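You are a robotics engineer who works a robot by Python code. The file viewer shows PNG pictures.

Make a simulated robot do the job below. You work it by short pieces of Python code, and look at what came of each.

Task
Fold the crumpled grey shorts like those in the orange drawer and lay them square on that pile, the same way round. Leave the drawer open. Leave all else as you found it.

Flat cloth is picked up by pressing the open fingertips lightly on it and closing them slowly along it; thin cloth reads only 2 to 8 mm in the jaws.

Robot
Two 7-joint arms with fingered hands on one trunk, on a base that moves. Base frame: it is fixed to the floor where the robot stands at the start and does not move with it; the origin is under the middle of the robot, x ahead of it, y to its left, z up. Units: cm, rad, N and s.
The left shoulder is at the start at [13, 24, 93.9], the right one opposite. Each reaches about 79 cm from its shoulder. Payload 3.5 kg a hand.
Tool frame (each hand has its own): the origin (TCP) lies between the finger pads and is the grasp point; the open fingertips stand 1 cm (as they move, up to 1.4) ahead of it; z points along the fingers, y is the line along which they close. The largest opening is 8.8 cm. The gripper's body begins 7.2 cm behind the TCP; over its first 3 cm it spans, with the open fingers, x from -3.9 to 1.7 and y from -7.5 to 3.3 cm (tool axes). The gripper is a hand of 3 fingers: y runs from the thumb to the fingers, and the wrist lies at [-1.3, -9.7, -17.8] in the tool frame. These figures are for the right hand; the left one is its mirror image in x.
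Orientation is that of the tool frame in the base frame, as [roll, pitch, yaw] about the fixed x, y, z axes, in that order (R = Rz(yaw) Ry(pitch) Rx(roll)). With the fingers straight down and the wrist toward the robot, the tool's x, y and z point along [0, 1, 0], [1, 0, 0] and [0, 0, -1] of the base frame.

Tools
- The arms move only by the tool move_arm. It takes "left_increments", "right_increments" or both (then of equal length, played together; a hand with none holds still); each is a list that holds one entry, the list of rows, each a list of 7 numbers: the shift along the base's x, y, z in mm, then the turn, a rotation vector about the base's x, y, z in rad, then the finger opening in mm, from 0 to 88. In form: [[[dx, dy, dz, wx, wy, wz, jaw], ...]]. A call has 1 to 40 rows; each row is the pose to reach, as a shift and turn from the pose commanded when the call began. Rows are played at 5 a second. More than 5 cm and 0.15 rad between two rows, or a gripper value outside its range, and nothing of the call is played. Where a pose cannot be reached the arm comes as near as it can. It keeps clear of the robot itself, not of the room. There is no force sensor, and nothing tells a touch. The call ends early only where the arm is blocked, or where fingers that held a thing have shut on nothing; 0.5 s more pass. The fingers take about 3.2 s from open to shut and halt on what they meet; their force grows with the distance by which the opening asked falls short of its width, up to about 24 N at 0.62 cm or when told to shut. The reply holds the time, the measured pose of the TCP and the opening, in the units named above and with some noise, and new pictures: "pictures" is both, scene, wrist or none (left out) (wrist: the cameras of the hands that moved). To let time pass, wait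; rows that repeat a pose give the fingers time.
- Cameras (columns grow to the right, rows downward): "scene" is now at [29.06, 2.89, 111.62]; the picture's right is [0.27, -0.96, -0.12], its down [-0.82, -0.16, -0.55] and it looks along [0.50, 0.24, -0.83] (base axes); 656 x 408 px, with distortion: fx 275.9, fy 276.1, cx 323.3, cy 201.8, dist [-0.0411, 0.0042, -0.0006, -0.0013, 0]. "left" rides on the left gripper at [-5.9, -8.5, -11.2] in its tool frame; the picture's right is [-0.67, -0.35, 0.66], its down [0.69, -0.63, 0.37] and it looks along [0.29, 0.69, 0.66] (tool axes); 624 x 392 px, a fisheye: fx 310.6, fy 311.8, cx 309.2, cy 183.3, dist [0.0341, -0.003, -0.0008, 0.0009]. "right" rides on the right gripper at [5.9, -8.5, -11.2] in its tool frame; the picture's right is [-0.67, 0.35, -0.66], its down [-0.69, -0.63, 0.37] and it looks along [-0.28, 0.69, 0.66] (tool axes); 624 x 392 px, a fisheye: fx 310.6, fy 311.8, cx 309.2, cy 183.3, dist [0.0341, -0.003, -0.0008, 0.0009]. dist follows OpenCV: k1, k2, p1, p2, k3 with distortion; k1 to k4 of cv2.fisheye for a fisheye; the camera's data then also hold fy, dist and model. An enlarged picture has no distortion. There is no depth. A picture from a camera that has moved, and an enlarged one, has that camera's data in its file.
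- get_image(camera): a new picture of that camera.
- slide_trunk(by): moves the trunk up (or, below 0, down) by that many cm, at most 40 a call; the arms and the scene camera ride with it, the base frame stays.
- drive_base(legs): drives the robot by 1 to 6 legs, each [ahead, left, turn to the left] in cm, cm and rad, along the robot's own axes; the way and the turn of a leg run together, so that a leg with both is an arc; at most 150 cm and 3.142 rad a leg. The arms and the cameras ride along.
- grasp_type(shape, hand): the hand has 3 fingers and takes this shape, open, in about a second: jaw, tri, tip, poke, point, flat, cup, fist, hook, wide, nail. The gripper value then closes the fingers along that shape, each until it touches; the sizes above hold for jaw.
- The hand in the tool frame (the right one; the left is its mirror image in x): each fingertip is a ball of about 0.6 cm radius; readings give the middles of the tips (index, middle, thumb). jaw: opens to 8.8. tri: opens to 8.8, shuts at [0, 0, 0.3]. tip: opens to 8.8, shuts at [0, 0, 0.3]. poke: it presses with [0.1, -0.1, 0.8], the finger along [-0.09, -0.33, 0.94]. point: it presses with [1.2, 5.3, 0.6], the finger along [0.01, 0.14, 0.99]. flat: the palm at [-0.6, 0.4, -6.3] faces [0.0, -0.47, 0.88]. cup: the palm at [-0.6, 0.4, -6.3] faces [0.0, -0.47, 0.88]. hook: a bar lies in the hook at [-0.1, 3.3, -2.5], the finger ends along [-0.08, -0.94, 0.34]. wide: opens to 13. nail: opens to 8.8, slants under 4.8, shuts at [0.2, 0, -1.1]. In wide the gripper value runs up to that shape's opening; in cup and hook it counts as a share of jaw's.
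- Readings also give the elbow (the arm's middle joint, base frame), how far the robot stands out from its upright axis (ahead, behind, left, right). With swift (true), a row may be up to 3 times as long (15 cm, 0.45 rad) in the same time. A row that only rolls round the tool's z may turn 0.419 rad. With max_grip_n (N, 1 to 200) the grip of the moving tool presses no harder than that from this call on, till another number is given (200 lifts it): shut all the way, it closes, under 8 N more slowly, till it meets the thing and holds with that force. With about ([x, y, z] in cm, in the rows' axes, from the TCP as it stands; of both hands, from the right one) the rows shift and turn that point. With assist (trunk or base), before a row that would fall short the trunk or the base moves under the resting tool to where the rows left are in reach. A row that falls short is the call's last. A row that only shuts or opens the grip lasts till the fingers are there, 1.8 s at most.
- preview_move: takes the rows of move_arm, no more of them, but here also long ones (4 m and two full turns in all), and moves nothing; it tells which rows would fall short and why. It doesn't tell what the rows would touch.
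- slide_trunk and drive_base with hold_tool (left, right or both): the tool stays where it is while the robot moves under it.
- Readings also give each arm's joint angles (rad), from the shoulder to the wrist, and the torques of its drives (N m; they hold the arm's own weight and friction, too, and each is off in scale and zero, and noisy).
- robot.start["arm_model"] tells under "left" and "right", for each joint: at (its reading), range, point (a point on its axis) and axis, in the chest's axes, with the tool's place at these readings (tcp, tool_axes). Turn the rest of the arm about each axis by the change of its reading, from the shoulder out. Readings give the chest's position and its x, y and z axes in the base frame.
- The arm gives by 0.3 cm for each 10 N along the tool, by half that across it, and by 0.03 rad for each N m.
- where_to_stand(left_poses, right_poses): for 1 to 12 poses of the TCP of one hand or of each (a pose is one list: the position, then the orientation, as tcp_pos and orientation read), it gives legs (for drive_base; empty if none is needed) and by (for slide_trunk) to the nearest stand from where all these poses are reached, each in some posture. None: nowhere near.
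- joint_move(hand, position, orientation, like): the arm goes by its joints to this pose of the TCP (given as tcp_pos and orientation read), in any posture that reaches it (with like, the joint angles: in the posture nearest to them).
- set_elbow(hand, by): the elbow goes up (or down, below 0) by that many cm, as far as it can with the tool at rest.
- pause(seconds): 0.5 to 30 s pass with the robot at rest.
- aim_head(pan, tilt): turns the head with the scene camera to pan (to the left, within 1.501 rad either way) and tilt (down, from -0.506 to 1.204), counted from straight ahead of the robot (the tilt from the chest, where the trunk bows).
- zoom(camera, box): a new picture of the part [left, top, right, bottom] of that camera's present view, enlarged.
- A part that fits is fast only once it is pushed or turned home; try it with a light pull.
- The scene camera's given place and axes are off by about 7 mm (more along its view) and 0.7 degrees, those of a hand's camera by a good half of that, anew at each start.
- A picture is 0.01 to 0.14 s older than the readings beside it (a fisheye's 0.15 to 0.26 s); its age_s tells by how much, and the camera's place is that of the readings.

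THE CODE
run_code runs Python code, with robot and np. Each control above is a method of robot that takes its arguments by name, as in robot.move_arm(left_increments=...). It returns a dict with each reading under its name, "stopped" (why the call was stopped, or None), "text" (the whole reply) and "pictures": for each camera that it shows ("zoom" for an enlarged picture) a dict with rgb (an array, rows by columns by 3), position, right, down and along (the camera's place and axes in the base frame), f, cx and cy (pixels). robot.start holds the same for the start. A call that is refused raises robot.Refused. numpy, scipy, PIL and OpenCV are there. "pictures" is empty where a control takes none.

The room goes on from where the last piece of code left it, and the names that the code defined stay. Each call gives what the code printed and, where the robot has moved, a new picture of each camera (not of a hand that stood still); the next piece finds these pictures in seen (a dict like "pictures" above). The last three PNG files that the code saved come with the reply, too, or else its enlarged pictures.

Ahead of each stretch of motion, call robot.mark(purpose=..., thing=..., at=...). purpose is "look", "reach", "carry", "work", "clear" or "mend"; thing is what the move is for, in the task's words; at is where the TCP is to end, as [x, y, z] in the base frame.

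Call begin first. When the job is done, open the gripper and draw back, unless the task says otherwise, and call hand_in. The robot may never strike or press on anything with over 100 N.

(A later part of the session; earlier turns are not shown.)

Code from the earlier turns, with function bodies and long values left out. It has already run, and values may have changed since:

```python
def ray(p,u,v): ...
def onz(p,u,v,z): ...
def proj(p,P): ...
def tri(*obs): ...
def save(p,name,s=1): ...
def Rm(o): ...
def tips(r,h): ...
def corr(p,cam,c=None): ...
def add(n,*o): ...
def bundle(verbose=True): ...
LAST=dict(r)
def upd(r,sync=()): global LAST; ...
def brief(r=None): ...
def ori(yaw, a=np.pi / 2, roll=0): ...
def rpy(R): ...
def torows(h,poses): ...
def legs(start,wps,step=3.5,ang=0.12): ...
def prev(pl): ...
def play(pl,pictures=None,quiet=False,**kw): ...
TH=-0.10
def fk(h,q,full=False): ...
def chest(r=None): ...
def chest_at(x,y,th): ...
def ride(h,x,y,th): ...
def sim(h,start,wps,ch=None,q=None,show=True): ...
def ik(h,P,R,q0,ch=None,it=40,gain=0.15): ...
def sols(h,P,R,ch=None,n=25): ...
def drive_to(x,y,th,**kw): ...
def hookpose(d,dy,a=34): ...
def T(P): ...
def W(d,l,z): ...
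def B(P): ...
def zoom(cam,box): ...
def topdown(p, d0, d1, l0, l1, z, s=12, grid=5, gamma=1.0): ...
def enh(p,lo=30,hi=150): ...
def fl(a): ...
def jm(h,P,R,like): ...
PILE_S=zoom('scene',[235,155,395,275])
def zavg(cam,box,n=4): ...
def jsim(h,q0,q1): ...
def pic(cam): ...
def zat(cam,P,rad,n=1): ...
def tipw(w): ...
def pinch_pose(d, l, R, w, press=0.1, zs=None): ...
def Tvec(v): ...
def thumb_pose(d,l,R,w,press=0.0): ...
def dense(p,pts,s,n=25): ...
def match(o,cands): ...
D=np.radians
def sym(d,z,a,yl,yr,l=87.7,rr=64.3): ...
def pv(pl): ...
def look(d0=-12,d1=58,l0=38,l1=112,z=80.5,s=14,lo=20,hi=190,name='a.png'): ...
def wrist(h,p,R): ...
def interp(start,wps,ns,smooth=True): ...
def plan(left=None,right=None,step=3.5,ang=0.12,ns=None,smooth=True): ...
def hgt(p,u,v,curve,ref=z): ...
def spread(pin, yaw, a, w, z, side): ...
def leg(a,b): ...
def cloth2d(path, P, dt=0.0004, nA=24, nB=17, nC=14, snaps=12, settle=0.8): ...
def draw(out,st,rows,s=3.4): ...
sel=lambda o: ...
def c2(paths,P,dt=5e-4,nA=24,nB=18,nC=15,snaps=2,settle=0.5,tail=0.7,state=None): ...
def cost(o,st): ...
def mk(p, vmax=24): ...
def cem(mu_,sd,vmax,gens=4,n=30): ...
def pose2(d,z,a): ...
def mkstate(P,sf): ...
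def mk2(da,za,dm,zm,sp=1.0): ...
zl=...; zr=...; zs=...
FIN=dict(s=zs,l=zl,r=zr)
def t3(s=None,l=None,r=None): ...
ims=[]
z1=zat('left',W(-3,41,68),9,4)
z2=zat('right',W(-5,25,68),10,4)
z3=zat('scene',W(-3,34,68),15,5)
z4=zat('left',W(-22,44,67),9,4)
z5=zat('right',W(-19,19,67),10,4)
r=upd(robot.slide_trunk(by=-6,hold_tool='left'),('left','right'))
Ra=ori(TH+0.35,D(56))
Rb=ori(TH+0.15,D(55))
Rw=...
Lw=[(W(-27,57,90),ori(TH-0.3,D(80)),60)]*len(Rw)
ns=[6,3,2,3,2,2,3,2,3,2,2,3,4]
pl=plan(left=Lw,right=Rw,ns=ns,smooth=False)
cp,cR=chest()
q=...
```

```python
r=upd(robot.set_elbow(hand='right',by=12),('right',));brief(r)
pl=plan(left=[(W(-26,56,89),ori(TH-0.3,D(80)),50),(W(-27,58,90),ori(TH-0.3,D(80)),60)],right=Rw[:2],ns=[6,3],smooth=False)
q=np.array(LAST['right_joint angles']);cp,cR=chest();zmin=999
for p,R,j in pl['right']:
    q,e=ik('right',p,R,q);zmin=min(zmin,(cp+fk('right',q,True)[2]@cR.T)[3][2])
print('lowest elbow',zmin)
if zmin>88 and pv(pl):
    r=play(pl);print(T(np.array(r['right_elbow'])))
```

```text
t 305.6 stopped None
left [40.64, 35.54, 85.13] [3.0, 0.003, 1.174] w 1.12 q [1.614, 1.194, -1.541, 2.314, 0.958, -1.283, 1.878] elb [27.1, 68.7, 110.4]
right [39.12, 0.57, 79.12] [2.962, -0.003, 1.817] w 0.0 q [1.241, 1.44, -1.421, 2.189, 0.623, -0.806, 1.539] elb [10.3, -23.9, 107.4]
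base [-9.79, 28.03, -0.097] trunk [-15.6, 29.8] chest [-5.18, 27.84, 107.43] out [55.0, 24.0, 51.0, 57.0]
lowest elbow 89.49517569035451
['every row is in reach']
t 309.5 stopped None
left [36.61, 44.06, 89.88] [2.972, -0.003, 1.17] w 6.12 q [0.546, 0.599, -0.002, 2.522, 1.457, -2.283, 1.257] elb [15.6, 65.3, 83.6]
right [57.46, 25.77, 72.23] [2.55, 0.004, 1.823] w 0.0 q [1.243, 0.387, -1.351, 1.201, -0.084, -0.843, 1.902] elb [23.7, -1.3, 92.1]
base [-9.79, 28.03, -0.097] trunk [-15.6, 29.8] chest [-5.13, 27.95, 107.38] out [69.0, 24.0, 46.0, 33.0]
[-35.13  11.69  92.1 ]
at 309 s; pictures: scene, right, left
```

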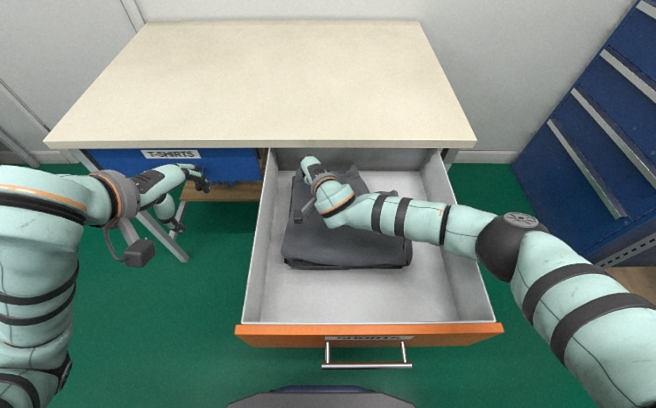

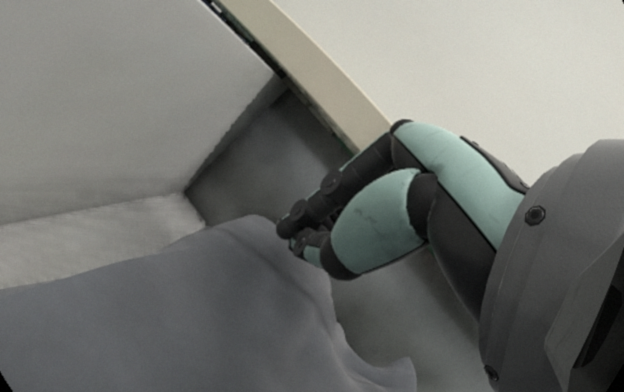

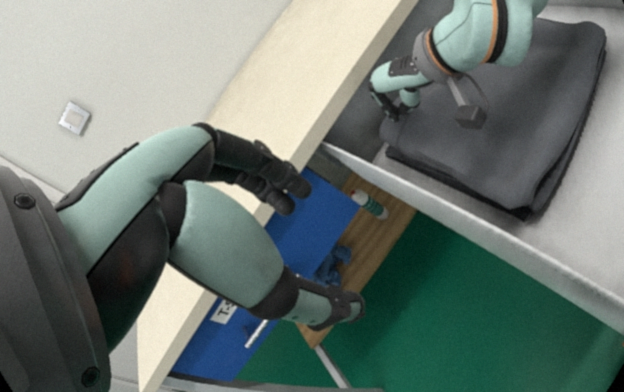

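```python
pl=plan(right=Rw[2:],ns=ns[2:],smooth=False)
q=np.array(LAST['right_joint angles']);zmin=999
for p,R,j in pl['right']:
    q,e=ik('right',p,R,q);zmin=min(zmin,(cp+fk('right',q,True)[2]@cR.T)[3][2])
print('lowest elbow',zmin)
if zmin>86 and pv(pl):
    robot.mark(purpose='work',thing='waistband of the grey shorts (pat flat)',at=fl(Rw[8][0]))
    pl=plan(right=Rw[2:9],ns=ns[2:9],smooth=False);r=play(pl)
    robot.mark(purpose='clear',thing='grey shorts',at=fl(Rw[-1][0]))
    pl=plan(right=Rw[9:],ns=ns[9:],smooth=False);r=play(pl)
    zs=zat('scene',W(-13,33,67),20,4);save(enh(zs['rgb'],10,160),'a.png',1.5)
    zl=zat('left',W(-12,34,68),19,2);zr=zat('right',W(-12,32,68),19,2)
    save(np.hstack([enh(zl['rgb'],10,150),enh(zr['rgb'],10,150)]),'b.png',1.2)
    save(enh(topdown(zs,-33,7,10,54,67.5,s=19),10,150),'c.png',1)
```

```text
lowest elbow 84.88486063099361
at 309 s; pictures: none, as the robot has not moved
```

```python
for gain in(0,0.08):
    q=np.array(LAST['right_joint angles']);o=[]
    for p,R,j in pl['right']:
        q,e=ik('right',p,R,q,gain=gain);o.append(np.round(T((cp+fk('right',q,True)[2]@cR.T)[3])).astype(int).tolist())
    print(gain,o[::3])
pl=plan(right=Rw[2:7],ns=ns[2:7],smooth=False)
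if pv(pl):
    robot.mark(purpose='work',thing='waistband of the grey shorts (pat flat)',at=fl(Rw[3][0]))
    r=play(pl);print(T(np.array(r['right_elbow'])))
    zl=zat('left',W(-4,38,68),12,2);zr=zat('right',W(-2,35,68),9,2)
    save(np.hstack([enh(zl['rgb'],10,150),enh(zr['rgb'],10,150)]),'b.png',1.1)
```

```text
0 [[-35, 14, 92], [-36, 18, 91], [-36, 16, 91], [-36, 8, 92], [-37, 6, 91], [-37, 7, 90], [-37, 6, 91], [-39, -2, 94], [-42, -8, 102], [-49, -13, 111]]
0.08 [[-35, 14, 91], [-37, 18, 90], [-37, 16, 90], [-38, 8, 89], [-39, 6, 88], [-40, 8, 87], [-40, 6, 87], [-43, 0, 88], [-45, -8, 95], [-50, -14, 106]]
['every row is in reach']
t 312.4 stopped None
left [36.63, 44.08, 89.84] [2.972, -0.003, 1.17] w 6.12 q [0.543, 0.595, 0.0, 2.52, 1.454, -2.279, 1.248] elb [15.5, 65.2, 83.6]
right [56.52, 15.4, 72.23] [2.538, 0.001, 1.622] w 0.0 q [1.119, 0.583, -1.267, 1.4, -0.063, -1.026, 1.969] elb [21.0, -7.7, 91.3]
base [-9.79, 28.03, -0.097] trunk [-15.6, 29.8] chest [-5.15, 27.93, 107.41] out [69.0, 24.0, 46.0, 39.0]
[-37.18   5.05  91.3 ]
at 312 s; pictures: scene, right, b.png
```

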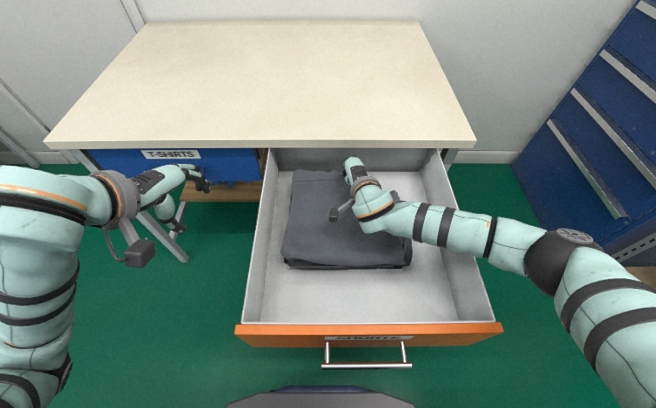

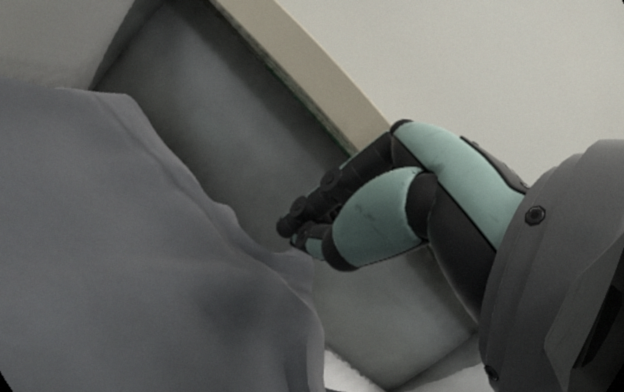

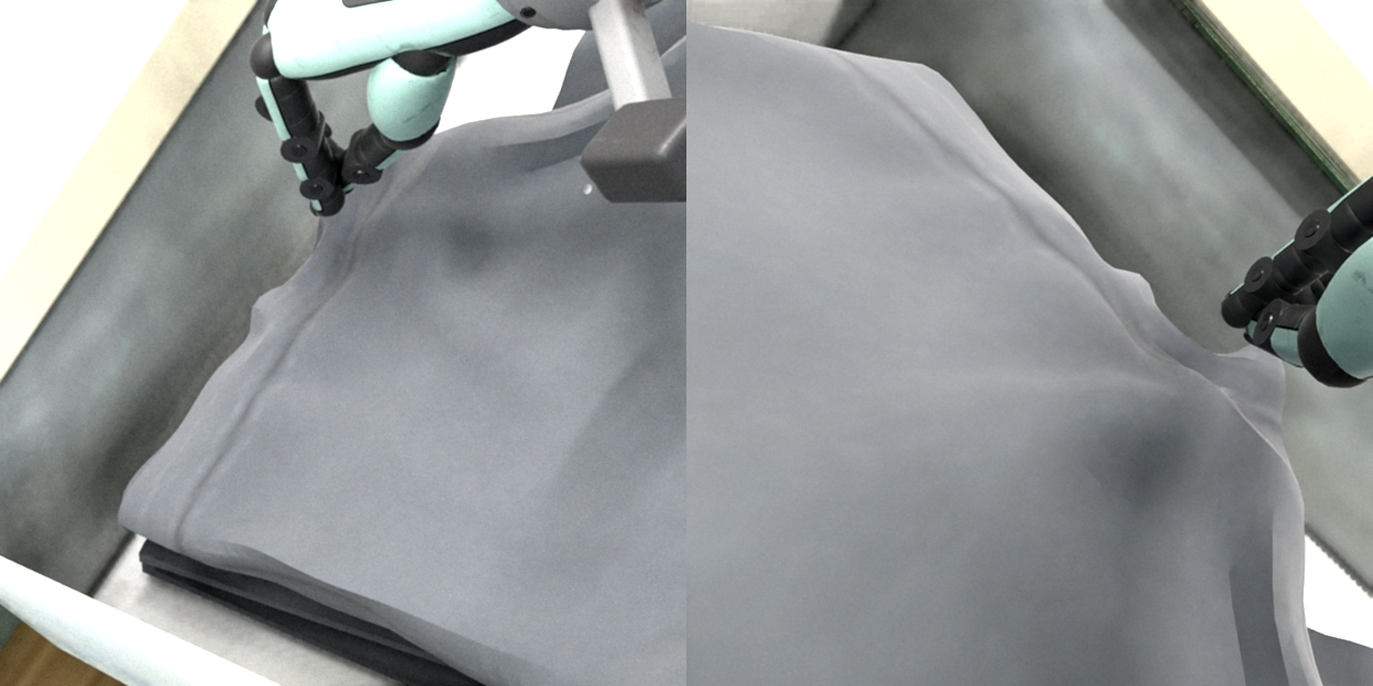

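```python
robot.mark(purpose='work',thing='waistband of the grey shorts (pat flat)',at=fl(Rw[8][0]))
pl=plan(right=Rw[7:9],ns=ns[7:9],smooth=False)
if pv(pl):
    r=play(pl,quiet=True)
    w=Rw[9:12]+[(W(-20,14,90),ori(TH+0.35,D(80)),60)]
    pl=plan(right=w,ns=[2,2,3,5],smooth=False)
    if pv(pl):
        robot.mark(purpose='clear',thing='grey shorts',at=fl(w[-1][0]))
        r=play(pl)
    zs=zat('scene',W(-13,33,67),20,4);save(enh(zs['rgb'],10,160),'a.png',1.5)
    zl=zat('left',W(-12,34,68),19,2);zr=zat('right',W(-12,32,68),19,2)
    save(np.hstack([enh(zl['rgb'],10,150),enh(zr['rgb'],10,150)]),'b.png',1.2)
    save(np.hstack([enh(topdown(zs,-33,7,10,54,67.8,s=17),10,150),enh(topdown(PILE_S,-33,7,10,54,65.2,s=17),10,150)]),'c.png',1)
```

```text
['every row is in reach']
['every row is in reach']
t 316.8 stopped None
left [36.59, 43.99, 89.87] [2.972, -0.003, 1.168] w 6.12 q [0.545, 0.595, 0.0, 2.519, 1.454, -2.279, 1.25] elb [15.5, 65.2, 83.6]
right [38.93, -0.59, 89.96] [2.967, 0.0, 1.82] w 5.63 q [1.435, 1.63, -1.302, 2.281, 1.131, -0.86, 1.258] elb [7.0, -24.6, 113.1]
base [-9.79, 28.03, -0.097] trunk [-15.6, 29.8] chest [-5.26, 27.83, 107.37] out [57.0, 24.0, 46.0, 58.0]
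at 317 s; pictures: scene, right, a.png, b.png, c.png
```

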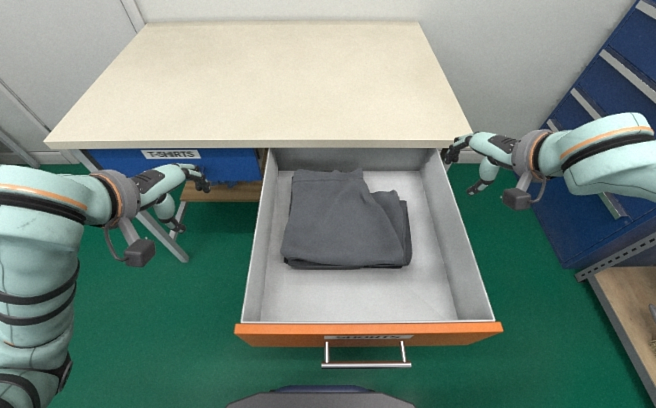

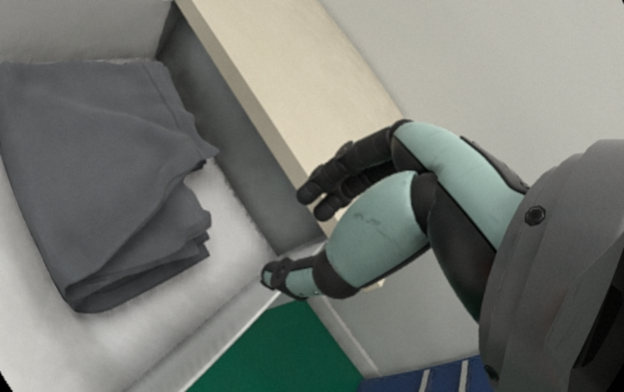

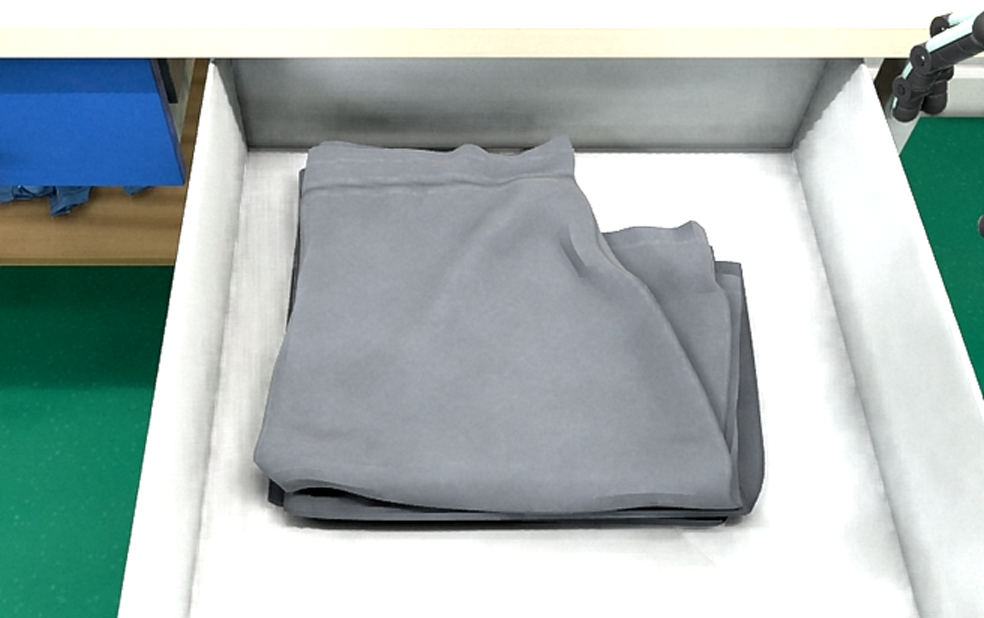

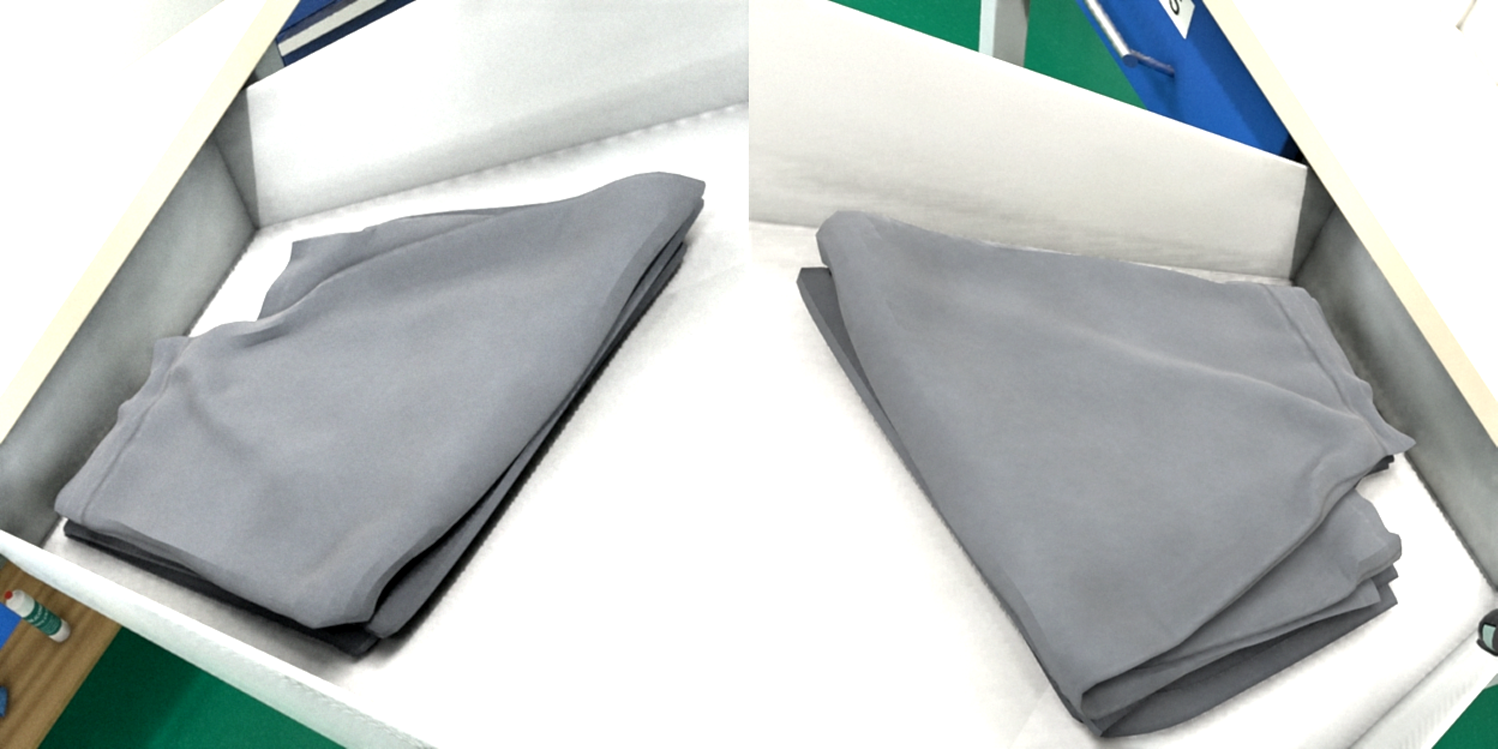

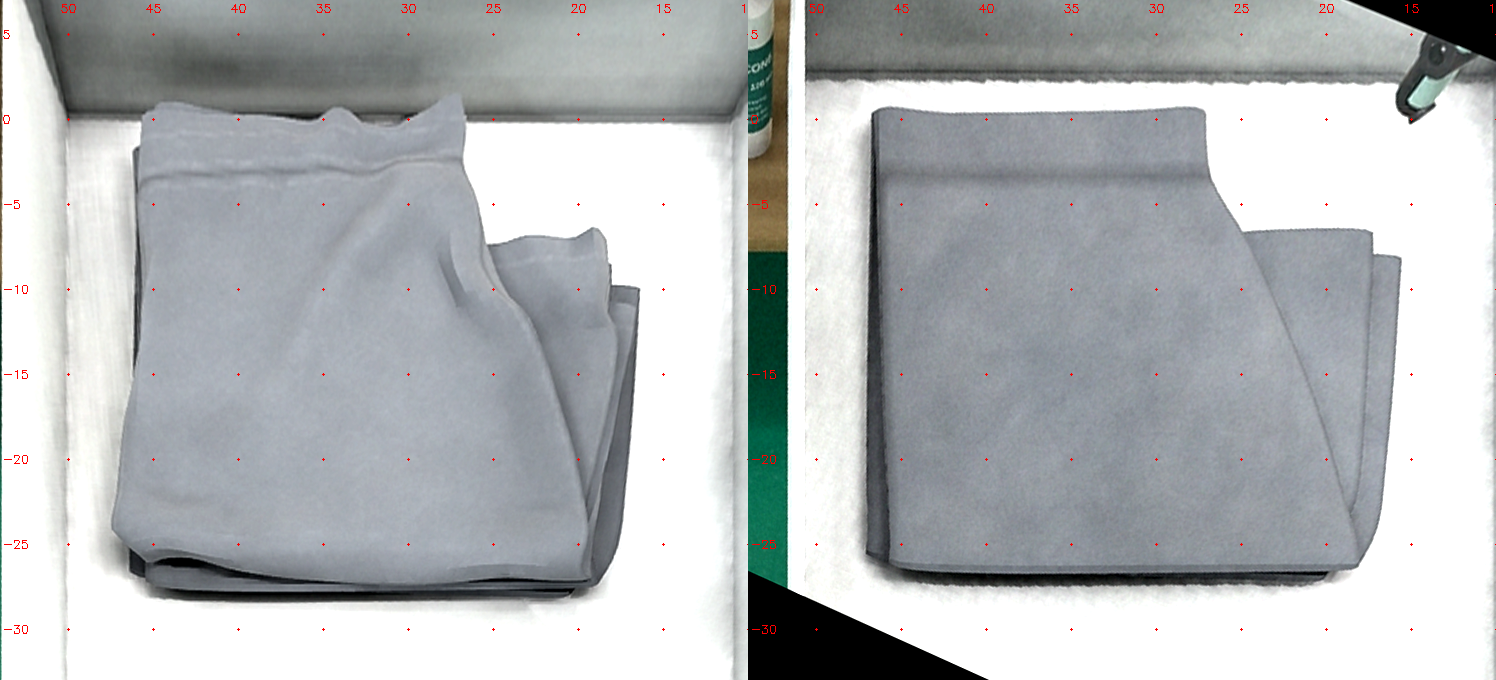

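Request:
hand_in()

```text
Handed in.
```

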